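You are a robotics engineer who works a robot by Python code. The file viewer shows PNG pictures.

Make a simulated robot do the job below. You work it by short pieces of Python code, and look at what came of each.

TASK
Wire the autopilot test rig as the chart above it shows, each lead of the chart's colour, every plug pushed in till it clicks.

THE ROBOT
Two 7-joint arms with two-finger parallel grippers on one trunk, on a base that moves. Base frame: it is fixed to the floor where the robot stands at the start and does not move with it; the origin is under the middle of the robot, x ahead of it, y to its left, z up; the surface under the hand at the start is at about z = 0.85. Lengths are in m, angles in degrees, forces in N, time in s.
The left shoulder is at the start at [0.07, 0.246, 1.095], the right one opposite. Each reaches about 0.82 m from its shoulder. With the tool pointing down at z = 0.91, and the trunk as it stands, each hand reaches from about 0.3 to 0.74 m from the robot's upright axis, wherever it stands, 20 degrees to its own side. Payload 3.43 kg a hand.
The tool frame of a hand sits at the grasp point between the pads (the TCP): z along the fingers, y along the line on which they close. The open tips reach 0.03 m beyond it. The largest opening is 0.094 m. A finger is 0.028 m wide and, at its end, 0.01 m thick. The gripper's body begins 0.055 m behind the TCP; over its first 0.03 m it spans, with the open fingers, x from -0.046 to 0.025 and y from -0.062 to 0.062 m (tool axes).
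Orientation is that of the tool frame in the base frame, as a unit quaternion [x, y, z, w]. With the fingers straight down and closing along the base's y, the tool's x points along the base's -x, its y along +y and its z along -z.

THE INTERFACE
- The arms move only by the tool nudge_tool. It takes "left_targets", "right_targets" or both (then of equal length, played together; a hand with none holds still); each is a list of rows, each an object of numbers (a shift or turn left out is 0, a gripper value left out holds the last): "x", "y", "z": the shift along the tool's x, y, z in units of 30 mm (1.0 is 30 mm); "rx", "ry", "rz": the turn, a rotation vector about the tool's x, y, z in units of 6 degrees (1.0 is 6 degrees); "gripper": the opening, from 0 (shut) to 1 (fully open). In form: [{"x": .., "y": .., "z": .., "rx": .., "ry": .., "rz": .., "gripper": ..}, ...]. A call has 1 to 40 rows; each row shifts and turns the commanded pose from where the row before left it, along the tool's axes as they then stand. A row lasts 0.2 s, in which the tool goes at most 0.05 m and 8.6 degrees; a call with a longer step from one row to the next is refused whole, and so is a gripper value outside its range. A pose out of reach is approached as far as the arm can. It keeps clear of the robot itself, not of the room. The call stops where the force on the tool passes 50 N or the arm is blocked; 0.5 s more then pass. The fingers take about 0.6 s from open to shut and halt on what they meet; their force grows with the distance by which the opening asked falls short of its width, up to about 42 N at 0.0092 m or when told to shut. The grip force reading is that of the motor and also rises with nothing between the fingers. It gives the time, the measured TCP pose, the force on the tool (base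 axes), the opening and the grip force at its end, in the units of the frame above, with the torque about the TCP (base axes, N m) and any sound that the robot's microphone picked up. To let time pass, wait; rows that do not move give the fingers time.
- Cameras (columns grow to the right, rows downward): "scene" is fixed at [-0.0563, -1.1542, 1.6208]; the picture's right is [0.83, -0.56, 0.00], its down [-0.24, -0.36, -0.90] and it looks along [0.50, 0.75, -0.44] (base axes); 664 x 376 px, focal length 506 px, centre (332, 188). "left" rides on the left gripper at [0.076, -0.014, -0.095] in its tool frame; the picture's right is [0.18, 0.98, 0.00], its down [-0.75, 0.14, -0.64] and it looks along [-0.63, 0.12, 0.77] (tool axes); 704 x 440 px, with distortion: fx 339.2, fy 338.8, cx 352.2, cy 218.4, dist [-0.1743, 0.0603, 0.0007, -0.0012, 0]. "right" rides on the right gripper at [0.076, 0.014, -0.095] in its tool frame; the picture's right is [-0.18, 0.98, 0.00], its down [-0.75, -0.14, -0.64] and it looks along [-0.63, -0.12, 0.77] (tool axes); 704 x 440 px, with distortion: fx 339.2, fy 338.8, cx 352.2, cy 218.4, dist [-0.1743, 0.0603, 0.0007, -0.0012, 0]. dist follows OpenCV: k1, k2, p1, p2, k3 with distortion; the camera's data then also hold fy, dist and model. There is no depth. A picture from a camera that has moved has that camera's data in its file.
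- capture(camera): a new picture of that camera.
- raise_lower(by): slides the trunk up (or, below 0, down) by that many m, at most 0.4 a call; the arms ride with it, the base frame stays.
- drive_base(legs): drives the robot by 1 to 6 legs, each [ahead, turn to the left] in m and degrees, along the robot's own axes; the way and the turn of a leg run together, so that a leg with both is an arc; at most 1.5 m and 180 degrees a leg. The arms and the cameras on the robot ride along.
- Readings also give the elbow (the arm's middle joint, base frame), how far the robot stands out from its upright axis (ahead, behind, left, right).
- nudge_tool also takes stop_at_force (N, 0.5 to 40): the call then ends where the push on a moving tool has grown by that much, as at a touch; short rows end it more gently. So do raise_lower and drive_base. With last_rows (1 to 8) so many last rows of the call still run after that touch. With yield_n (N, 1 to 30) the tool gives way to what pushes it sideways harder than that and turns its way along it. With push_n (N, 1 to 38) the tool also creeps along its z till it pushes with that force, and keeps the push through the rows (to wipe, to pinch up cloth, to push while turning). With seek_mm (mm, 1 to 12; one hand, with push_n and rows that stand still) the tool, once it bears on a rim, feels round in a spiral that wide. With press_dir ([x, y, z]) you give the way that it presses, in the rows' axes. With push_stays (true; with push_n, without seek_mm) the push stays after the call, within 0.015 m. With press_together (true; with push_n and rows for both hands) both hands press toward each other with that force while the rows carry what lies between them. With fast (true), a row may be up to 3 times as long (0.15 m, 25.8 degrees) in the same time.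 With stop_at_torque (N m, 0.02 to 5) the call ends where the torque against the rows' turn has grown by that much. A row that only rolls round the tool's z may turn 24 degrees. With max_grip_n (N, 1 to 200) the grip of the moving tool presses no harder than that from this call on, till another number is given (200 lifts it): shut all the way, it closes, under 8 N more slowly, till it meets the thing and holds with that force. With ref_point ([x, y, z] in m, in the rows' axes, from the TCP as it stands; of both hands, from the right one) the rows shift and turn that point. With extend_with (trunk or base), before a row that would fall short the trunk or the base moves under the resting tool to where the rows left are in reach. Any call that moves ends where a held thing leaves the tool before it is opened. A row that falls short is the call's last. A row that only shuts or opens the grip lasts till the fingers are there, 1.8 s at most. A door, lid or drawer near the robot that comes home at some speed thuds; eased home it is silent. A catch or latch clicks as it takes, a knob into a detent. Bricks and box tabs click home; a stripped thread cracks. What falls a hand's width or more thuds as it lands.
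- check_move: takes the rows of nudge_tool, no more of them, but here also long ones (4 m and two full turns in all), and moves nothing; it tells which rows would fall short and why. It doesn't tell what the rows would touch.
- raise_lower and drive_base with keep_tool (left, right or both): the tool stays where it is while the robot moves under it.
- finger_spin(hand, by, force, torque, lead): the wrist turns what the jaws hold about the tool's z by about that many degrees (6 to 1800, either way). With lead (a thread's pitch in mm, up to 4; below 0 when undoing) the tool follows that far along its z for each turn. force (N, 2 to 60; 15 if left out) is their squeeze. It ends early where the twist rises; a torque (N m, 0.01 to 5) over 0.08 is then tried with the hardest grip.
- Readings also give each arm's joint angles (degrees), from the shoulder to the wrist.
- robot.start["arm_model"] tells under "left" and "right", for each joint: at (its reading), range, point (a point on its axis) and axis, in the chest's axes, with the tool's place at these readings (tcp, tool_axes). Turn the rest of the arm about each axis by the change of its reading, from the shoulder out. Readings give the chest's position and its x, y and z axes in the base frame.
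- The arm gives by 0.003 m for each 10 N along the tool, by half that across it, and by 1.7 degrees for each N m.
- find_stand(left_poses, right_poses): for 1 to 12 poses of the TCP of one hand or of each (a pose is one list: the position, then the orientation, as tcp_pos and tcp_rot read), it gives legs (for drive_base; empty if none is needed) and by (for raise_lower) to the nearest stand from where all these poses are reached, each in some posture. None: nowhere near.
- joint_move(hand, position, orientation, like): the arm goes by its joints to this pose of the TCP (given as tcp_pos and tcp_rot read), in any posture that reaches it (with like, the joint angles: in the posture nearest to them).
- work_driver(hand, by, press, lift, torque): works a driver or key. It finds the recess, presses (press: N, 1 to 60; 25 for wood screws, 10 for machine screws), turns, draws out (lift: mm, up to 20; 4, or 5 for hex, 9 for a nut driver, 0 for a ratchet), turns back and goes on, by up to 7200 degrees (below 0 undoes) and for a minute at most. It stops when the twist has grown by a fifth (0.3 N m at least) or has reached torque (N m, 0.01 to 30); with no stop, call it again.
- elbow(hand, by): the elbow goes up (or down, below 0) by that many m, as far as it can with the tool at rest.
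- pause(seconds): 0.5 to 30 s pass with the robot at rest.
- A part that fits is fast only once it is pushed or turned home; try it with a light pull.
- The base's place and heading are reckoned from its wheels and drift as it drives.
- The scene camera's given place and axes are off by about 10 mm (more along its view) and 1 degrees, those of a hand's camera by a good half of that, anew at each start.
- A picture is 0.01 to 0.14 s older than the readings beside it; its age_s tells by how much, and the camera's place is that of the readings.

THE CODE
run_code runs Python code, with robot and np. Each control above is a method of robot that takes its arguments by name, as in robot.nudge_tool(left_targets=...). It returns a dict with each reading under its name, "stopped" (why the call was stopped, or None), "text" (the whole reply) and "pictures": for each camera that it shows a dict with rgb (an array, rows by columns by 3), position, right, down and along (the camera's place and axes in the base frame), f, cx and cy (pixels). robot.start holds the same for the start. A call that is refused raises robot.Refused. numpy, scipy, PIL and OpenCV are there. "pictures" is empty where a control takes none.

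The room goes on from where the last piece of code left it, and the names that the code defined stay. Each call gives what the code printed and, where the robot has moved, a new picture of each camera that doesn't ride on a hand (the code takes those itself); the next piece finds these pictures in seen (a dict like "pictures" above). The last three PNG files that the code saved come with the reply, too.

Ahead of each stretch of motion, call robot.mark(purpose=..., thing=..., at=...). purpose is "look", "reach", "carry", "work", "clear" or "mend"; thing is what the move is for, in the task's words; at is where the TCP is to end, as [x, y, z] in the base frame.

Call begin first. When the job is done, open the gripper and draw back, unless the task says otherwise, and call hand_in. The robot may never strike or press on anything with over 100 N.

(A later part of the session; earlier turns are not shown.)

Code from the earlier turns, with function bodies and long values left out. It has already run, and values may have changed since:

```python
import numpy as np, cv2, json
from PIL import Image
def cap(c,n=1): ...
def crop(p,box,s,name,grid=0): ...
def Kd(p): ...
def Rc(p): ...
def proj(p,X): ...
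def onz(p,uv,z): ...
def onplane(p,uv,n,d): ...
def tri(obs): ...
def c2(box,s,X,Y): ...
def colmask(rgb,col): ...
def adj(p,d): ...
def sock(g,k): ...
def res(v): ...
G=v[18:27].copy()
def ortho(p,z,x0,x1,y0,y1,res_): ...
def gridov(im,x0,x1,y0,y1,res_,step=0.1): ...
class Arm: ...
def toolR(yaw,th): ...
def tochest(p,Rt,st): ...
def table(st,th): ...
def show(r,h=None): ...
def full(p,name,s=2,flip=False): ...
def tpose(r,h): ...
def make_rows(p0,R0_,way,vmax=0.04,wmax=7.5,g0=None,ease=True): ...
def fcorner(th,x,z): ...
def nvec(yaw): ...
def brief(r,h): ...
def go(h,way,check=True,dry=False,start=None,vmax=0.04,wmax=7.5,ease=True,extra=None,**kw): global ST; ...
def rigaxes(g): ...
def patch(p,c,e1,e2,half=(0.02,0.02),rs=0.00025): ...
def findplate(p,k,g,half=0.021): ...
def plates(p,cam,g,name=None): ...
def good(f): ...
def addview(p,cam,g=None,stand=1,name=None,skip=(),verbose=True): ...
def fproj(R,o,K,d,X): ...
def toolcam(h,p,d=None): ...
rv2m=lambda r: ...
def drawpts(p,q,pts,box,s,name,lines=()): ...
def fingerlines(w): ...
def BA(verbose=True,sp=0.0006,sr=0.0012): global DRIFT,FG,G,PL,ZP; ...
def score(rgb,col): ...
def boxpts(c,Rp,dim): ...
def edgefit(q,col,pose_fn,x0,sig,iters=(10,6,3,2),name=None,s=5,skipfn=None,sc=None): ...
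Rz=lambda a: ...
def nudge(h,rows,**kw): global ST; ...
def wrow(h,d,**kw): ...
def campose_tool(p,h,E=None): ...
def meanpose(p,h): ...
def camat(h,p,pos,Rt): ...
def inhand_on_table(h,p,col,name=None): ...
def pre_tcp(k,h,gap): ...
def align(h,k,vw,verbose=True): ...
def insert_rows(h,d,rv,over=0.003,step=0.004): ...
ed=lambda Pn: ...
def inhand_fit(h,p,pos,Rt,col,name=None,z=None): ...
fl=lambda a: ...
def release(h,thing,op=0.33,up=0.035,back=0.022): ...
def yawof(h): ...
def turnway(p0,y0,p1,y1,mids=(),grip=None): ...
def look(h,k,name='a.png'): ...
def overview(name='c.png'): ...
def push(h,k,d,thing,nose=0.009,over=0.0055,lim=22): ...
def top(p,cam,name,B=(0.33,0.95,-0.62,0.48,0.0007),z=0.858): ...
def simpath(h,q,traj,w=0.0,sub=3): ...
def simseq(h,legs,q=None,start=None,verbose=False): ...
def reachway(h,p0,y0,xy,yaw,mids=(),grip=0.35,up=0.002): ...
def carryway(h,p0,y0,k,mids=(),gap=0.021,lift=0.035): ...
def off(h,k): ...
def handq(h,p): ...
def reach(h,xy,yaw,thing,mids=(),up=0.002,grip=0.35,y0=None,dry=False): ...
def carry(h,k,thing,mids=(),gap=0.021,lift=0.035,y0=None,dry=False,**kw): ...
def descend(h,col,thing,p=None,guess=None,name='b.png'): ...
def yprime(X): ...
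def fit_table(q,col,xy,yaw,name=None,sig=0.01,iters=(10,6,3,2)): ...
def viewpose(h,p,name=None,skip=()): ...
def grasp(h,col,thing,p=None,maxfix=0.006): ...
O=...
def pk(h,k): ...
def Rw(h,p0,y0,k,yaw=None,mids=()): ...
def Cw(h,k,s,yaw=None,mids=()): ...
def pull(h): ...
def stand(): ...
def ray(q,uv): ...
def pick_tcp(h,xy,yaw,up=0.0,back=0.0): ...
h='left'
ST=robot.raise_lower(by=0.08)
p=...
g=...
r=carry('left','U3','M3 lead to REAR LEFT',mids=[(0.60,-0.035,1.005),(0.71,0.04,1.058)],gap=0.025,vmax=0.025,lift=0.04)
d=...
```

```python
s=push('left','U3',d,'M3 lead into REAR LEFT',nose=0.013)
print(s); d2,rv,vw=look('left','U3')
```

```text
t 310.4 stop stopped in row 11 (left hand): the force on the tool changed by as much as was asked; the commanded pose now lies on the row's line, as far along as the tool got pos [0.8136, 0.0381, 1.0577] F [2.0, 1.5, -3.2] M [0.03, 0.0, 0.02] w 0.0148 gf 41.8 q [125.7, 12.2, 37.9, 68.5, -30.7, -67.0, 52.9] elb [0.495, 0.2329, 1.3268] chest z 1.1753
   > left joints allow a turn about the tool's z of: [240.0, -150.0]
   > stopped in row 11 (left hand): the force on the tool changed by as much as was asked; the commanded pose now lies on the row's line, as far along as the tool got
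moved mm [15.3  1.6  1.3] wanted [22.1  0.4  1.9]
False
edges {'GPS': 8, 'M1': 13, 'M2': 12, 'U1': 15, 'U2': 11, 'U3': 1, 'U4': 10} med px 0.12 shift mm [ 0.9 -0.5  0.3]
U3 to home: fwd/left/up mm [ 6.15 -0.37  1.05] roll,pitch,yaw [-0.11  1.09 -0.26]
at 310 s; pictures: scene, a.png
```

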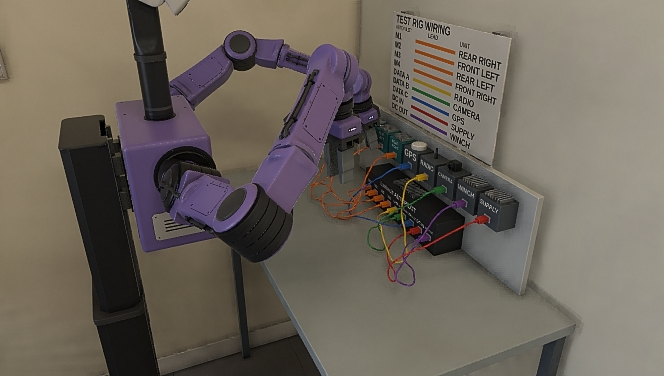

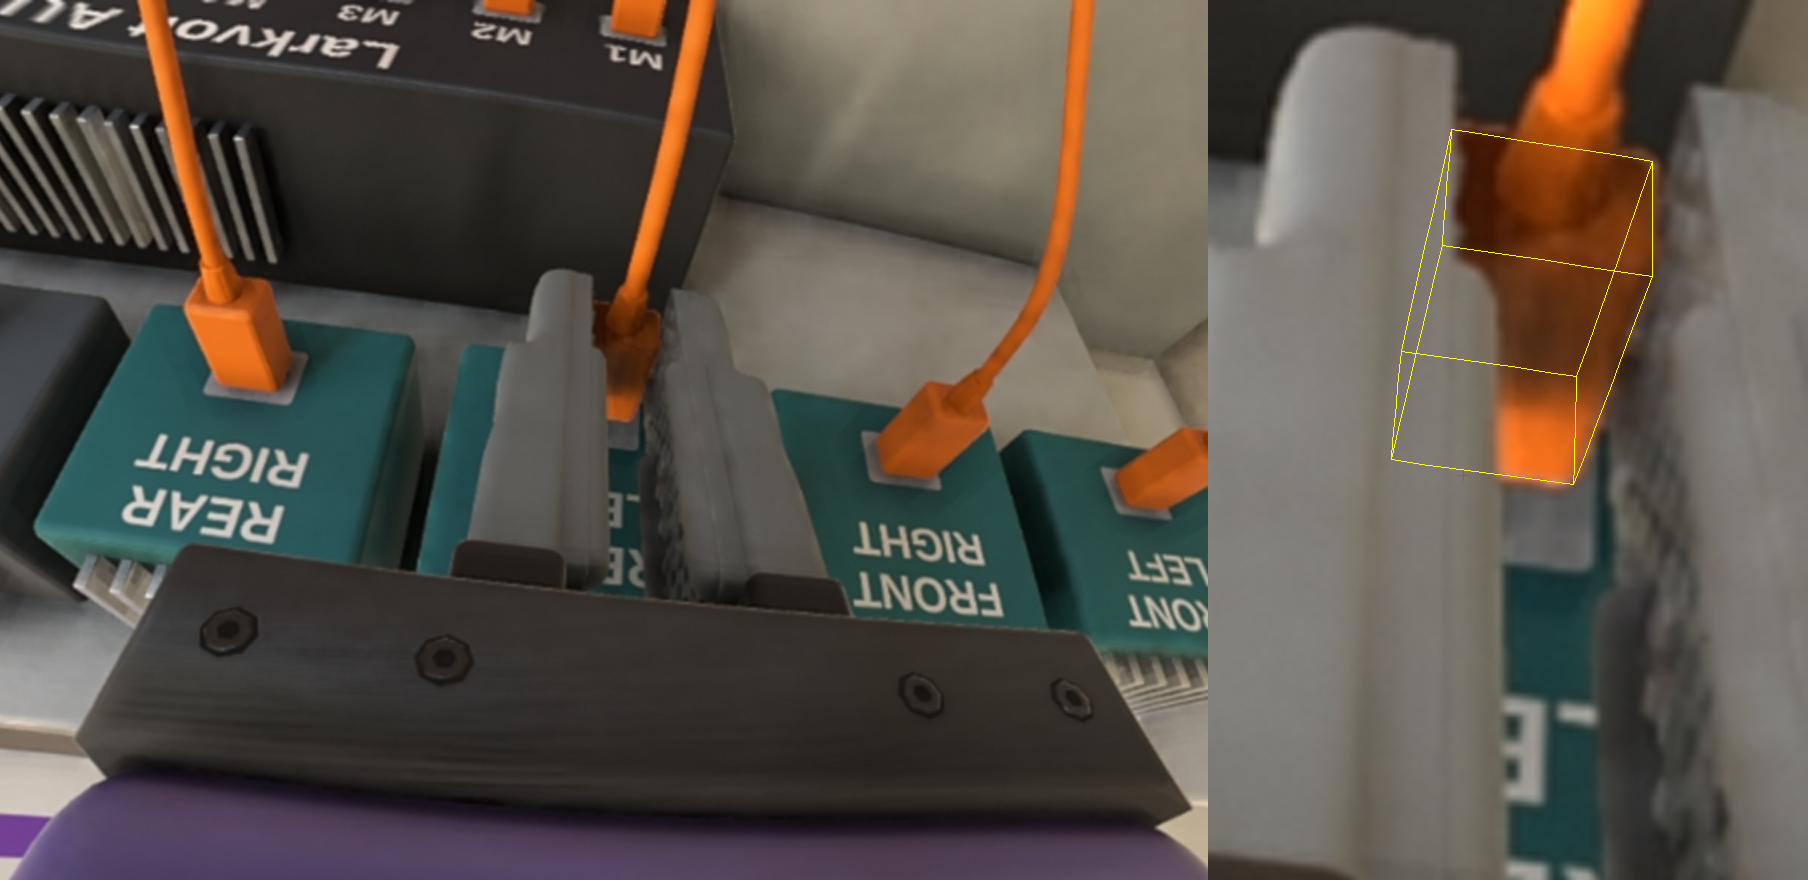

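```python
n,t=rigaxes(G);up=np.array([0,0,1.]);p0=tpose(ST,h)[0]
robot.mark(purpose='work',thing='M3 lead into REAR LEFT',at=fl(p0+n*0.006))
rows=[wrow(h,-up*0.0009+t*0.0003+n*0.0005)]+[wrow(h,n*0.0016) for i in range(7)]
r=nudge(h,rows,stop_at_force=22)
print('moved mm',((tpose(ST,h)[0]-p0)@np.array([n,t,up]).T*1000).round(1))
if 'snap' in r['text'] or 'click' in r['text']: pull(h)
d2,rv,vw=look('left','U3')
```

```text
t 312.5 stop None pos [0.8219, 0.0371, 1.0567] F [-8.8, 2.7, -3.2] M [0.06, 0.36, 0.05] w 0.0148 gf 41.8 q [124.3, 11.4, 37.9, 65.8, -30.2, -67.2, 51.9] elb [0.497, 0.2268, 1.3161] chest z 1.1753
   > left joints allow a turn about the tool's z of: [240.0, -150.0]
   > heard: snap
moved mm [ 8.4  0.2 -1. ]
t 313.3 stop None pos [0.8217, 0.0372, 1.0562] F [1.5, 0.1, -1.7] M [-0.03, 0.09, -0.01] w 0.0148 gf 42.3 q [125.2, 11.9, 37.5, 67.5, -31.1, -65.7, 52.3] elb [0.4979, 0.23, 1.3198] chest z 1.176
   > left joints allow a turn about the tool's z of: [240.0, -150.0]
pull N 1.5 gave mm 0.2
edges {'GPS': 6, 'M1': 9, 'U1': 15, 'U2': 13, 'U4': 10} med px 0.1 shift mm [-0.3 -0.9  0.7]
U3 to home: fwd/left/up mm [-0.77 -0.27  1.07] roll,pitch,yaw [-0.36  0.02 -0.09]
at 313 s; pictures: scene, a.png
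```

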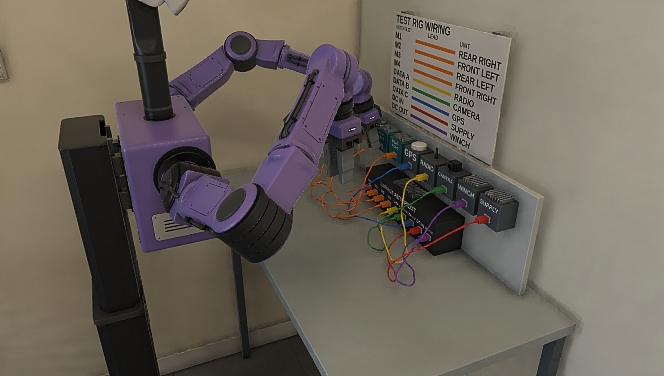

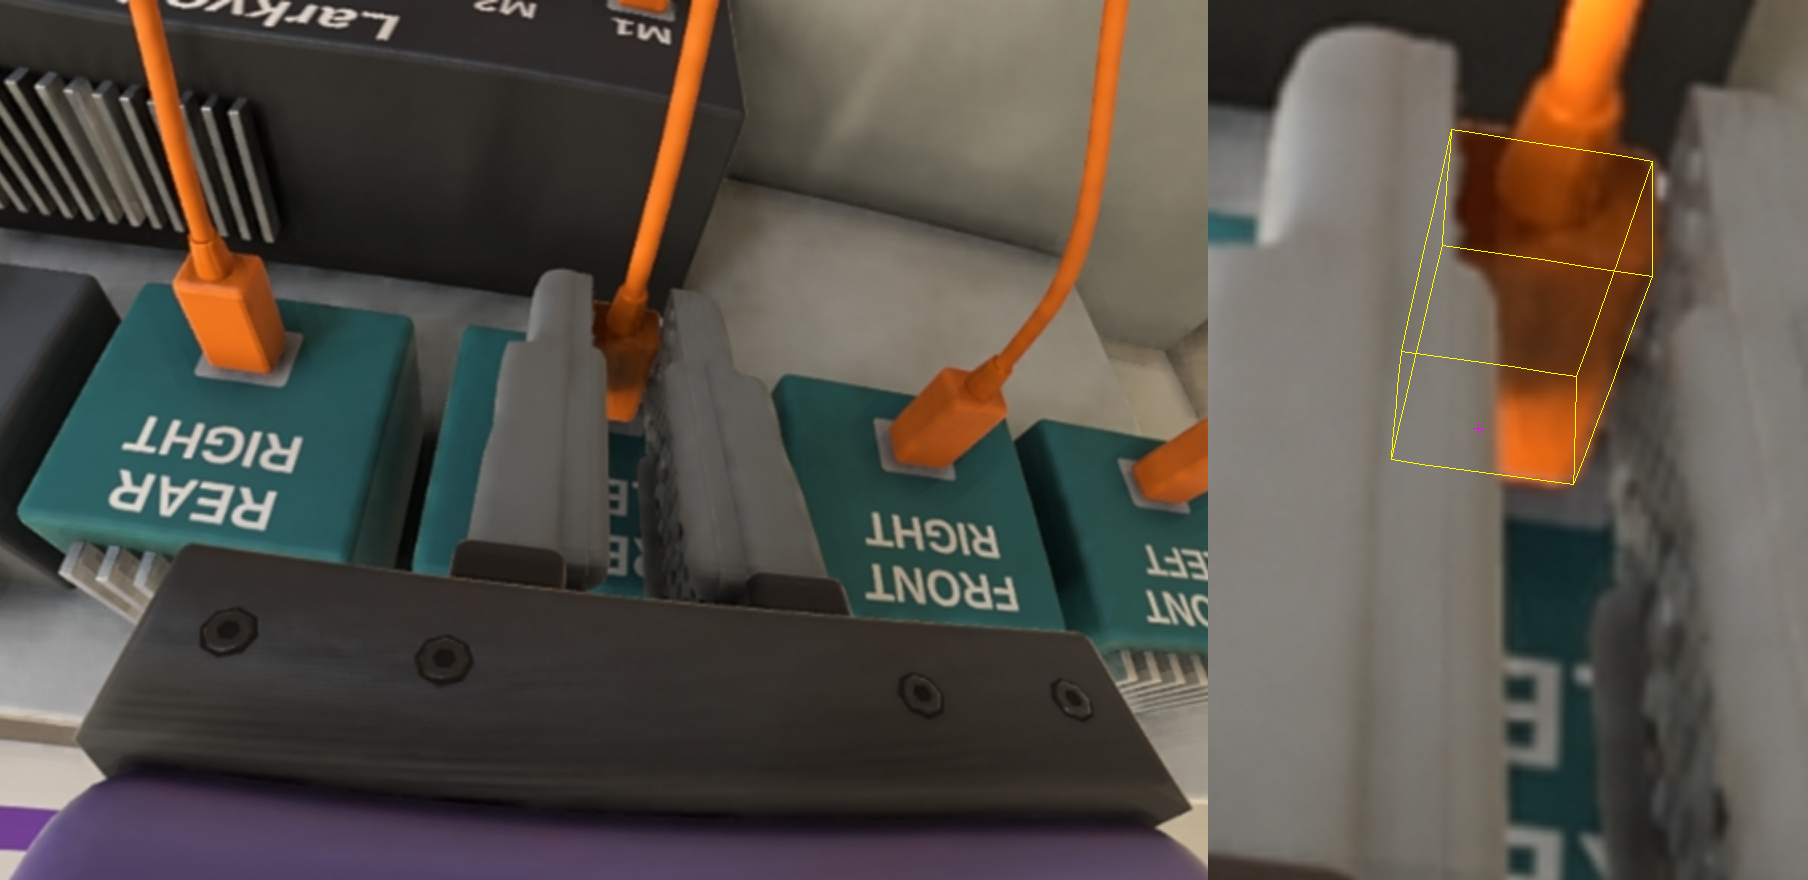

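```python
release('left','M3 lead at REAR LEFT',op=0.4,up=0.03,back=0.025)
park=np.array([0.60,0.02,1.16]);way=[(park,toolR(-14,10),0.6)]
simseq(h,[('park',way)])
robot.mark(purpose='clear',thing='wired test rig',at=fl(park))
r=go('left',way)
print(ST['stands out'])
pl=cap('left',5);pr=cap('right',5);ps=cap('scene',6)
Image.fromarray(cv2.resize(pl['rgb'][::-1,::-1],(1760,1100),interpolation=cv2.INTER_CUBIC)).save('a.png')
Image.fromarray(cv2.resize(pr['rgb'][::-1,::-1],(1760,1100),interpolation=cv2.INTER_CUBIC)).save('b.png')
crop(ps,(300,0,560,300),4,'c.png',False)
```

```text
t 314.8 stop None pos [0.7942, 0.04, 1.0882] F [-0.4, 0.2, 0.3] M [-0.01, 0.0, -0.01] w 0.0377 gf 0.0 q [132.3, 14.0, 36.9, 75.2, -30.0, -66.5, 54.7] elb [0.4769, 0.2462, 1.3499] chest z 1.1752
   > left joints allow a turn about the tool's z of: [250.0, -150.0]
park     7 end [159.  21.  43. 108. -17. -77.  67.] err 0.2 margin [ 11.  38. 104.  36. 135.  87. 105.] elbow y max 0.331 z min 0.184
7 rows; err mm [ 0.   0.5 -0.1] deg [ 0.21  0.15 -0.05]
t 317.0 stop None pos [0.6, 0.0205, 1.1599] F [-0.6, -1.0, 0.7] M [-0.02, -0.01, 0.0] w 0.0567 gf 0.0 q [158.3, 21.2, 43.0, 107.8, -17.2, -77.0, 67.0] elb [0.3798, 0.2939, 1.4255] chest z 1.1748
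   > left joints allow a turn about the tool's z of: [310.0, -120.0]
[0.489, 0.272, 0.404, 0.596]
at 317 s; pictures: scene, a.png, b.png, c.png
```

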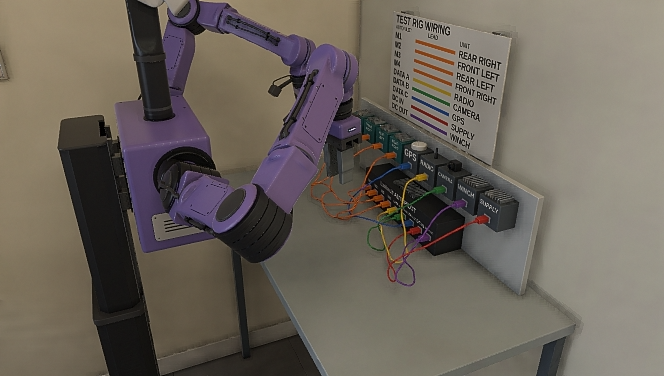

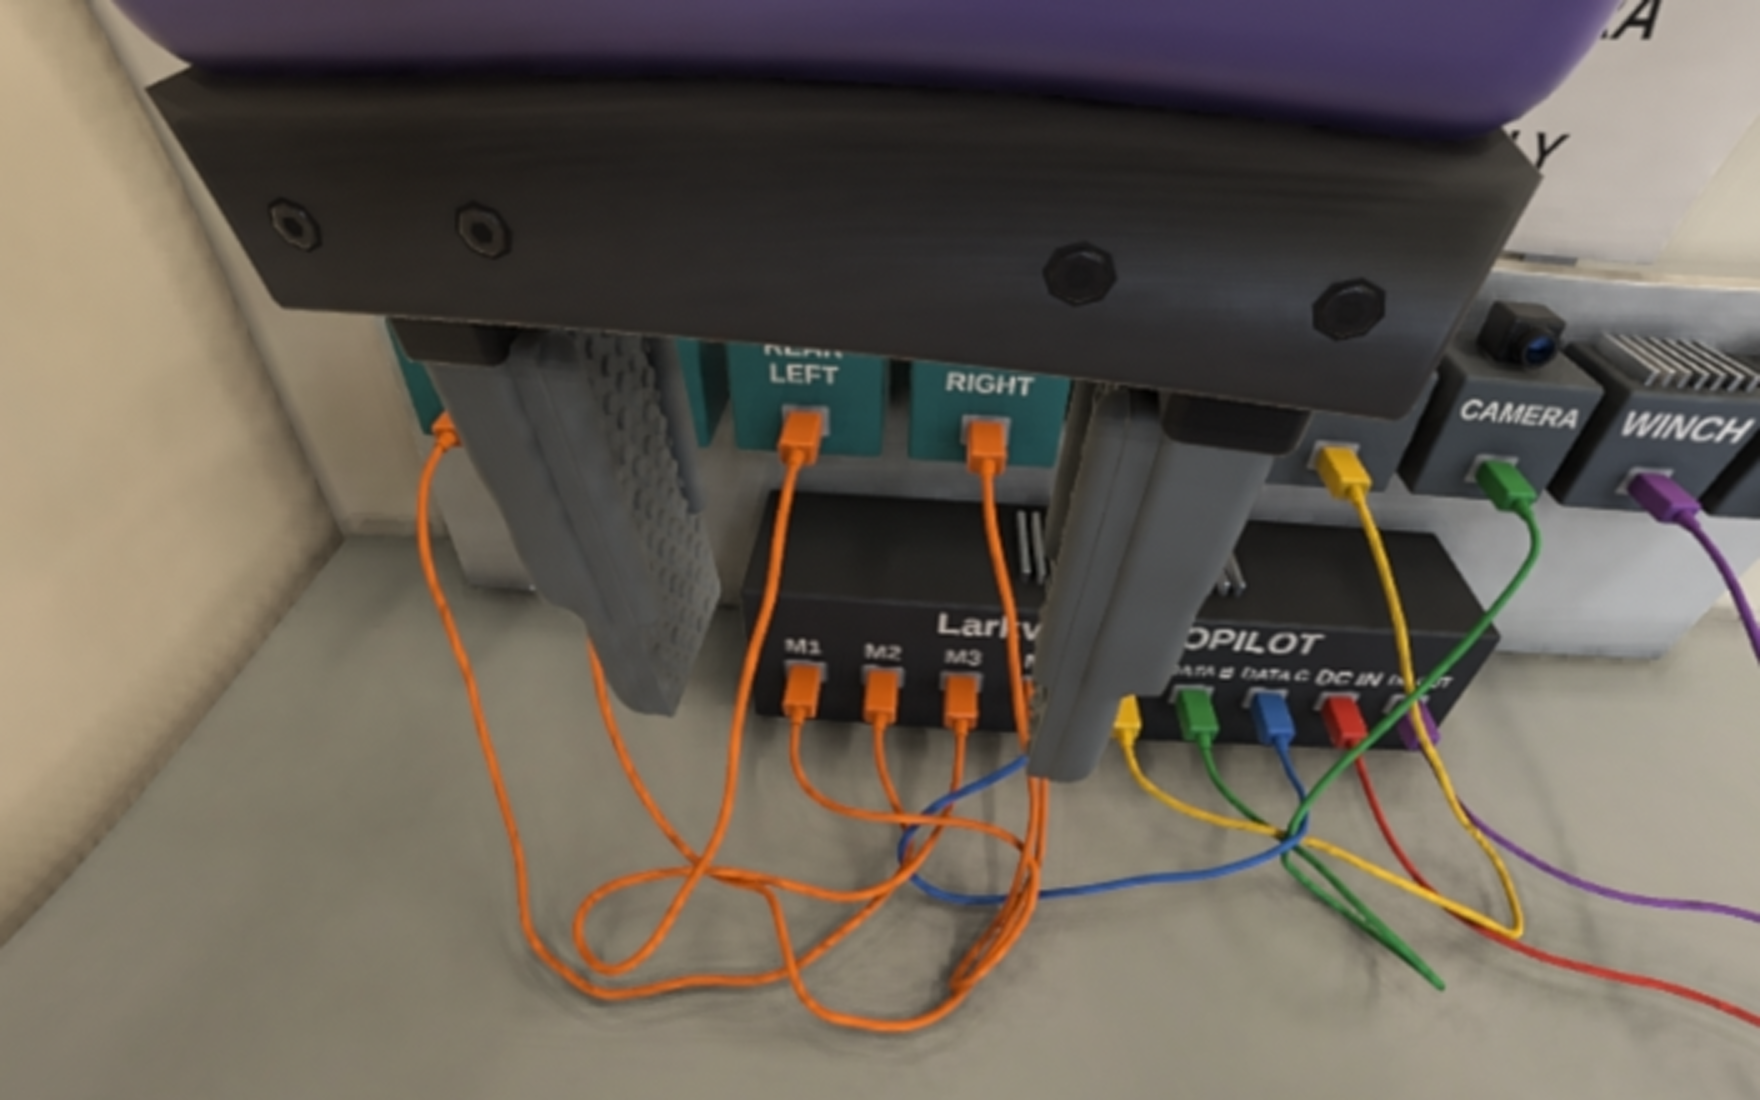

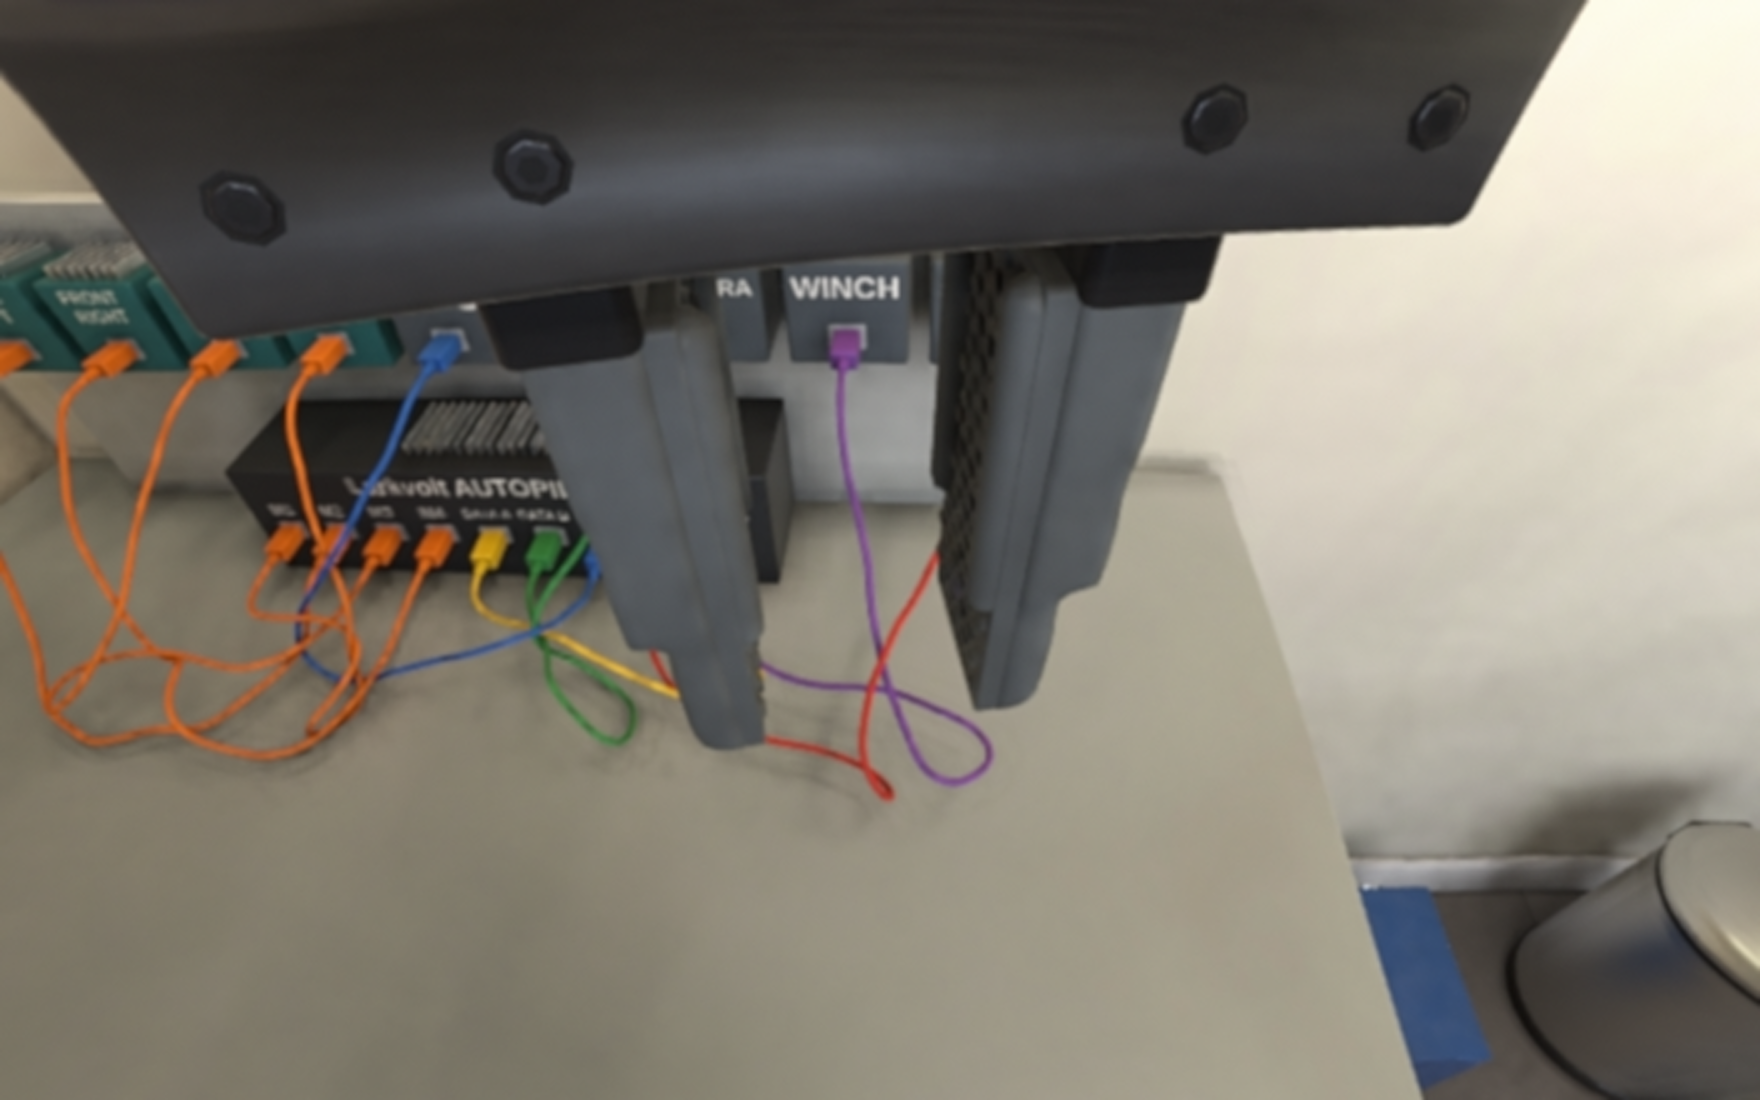

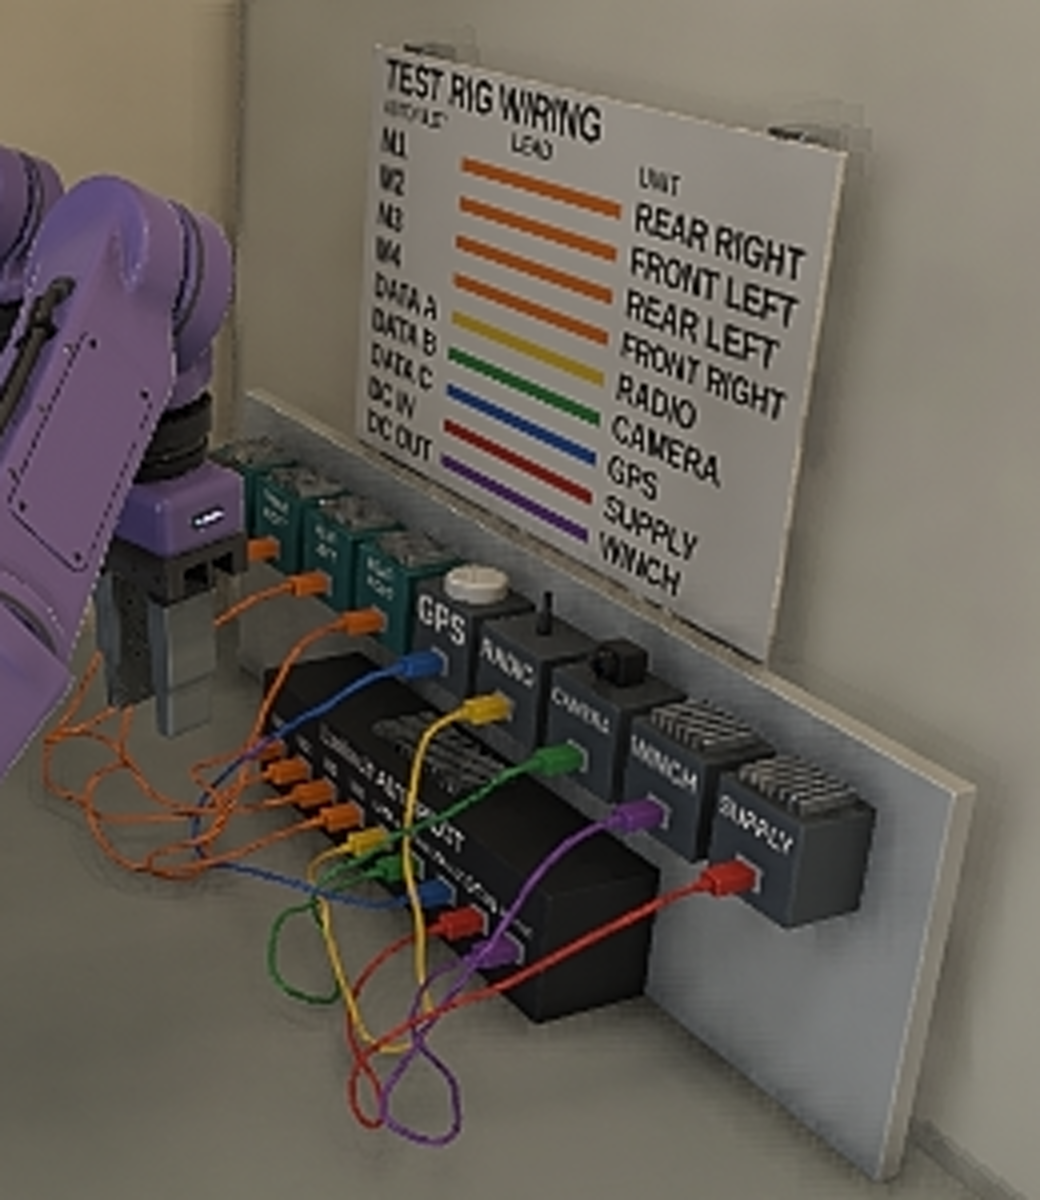

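Request:
hand_in()

```text
Handed in.
```

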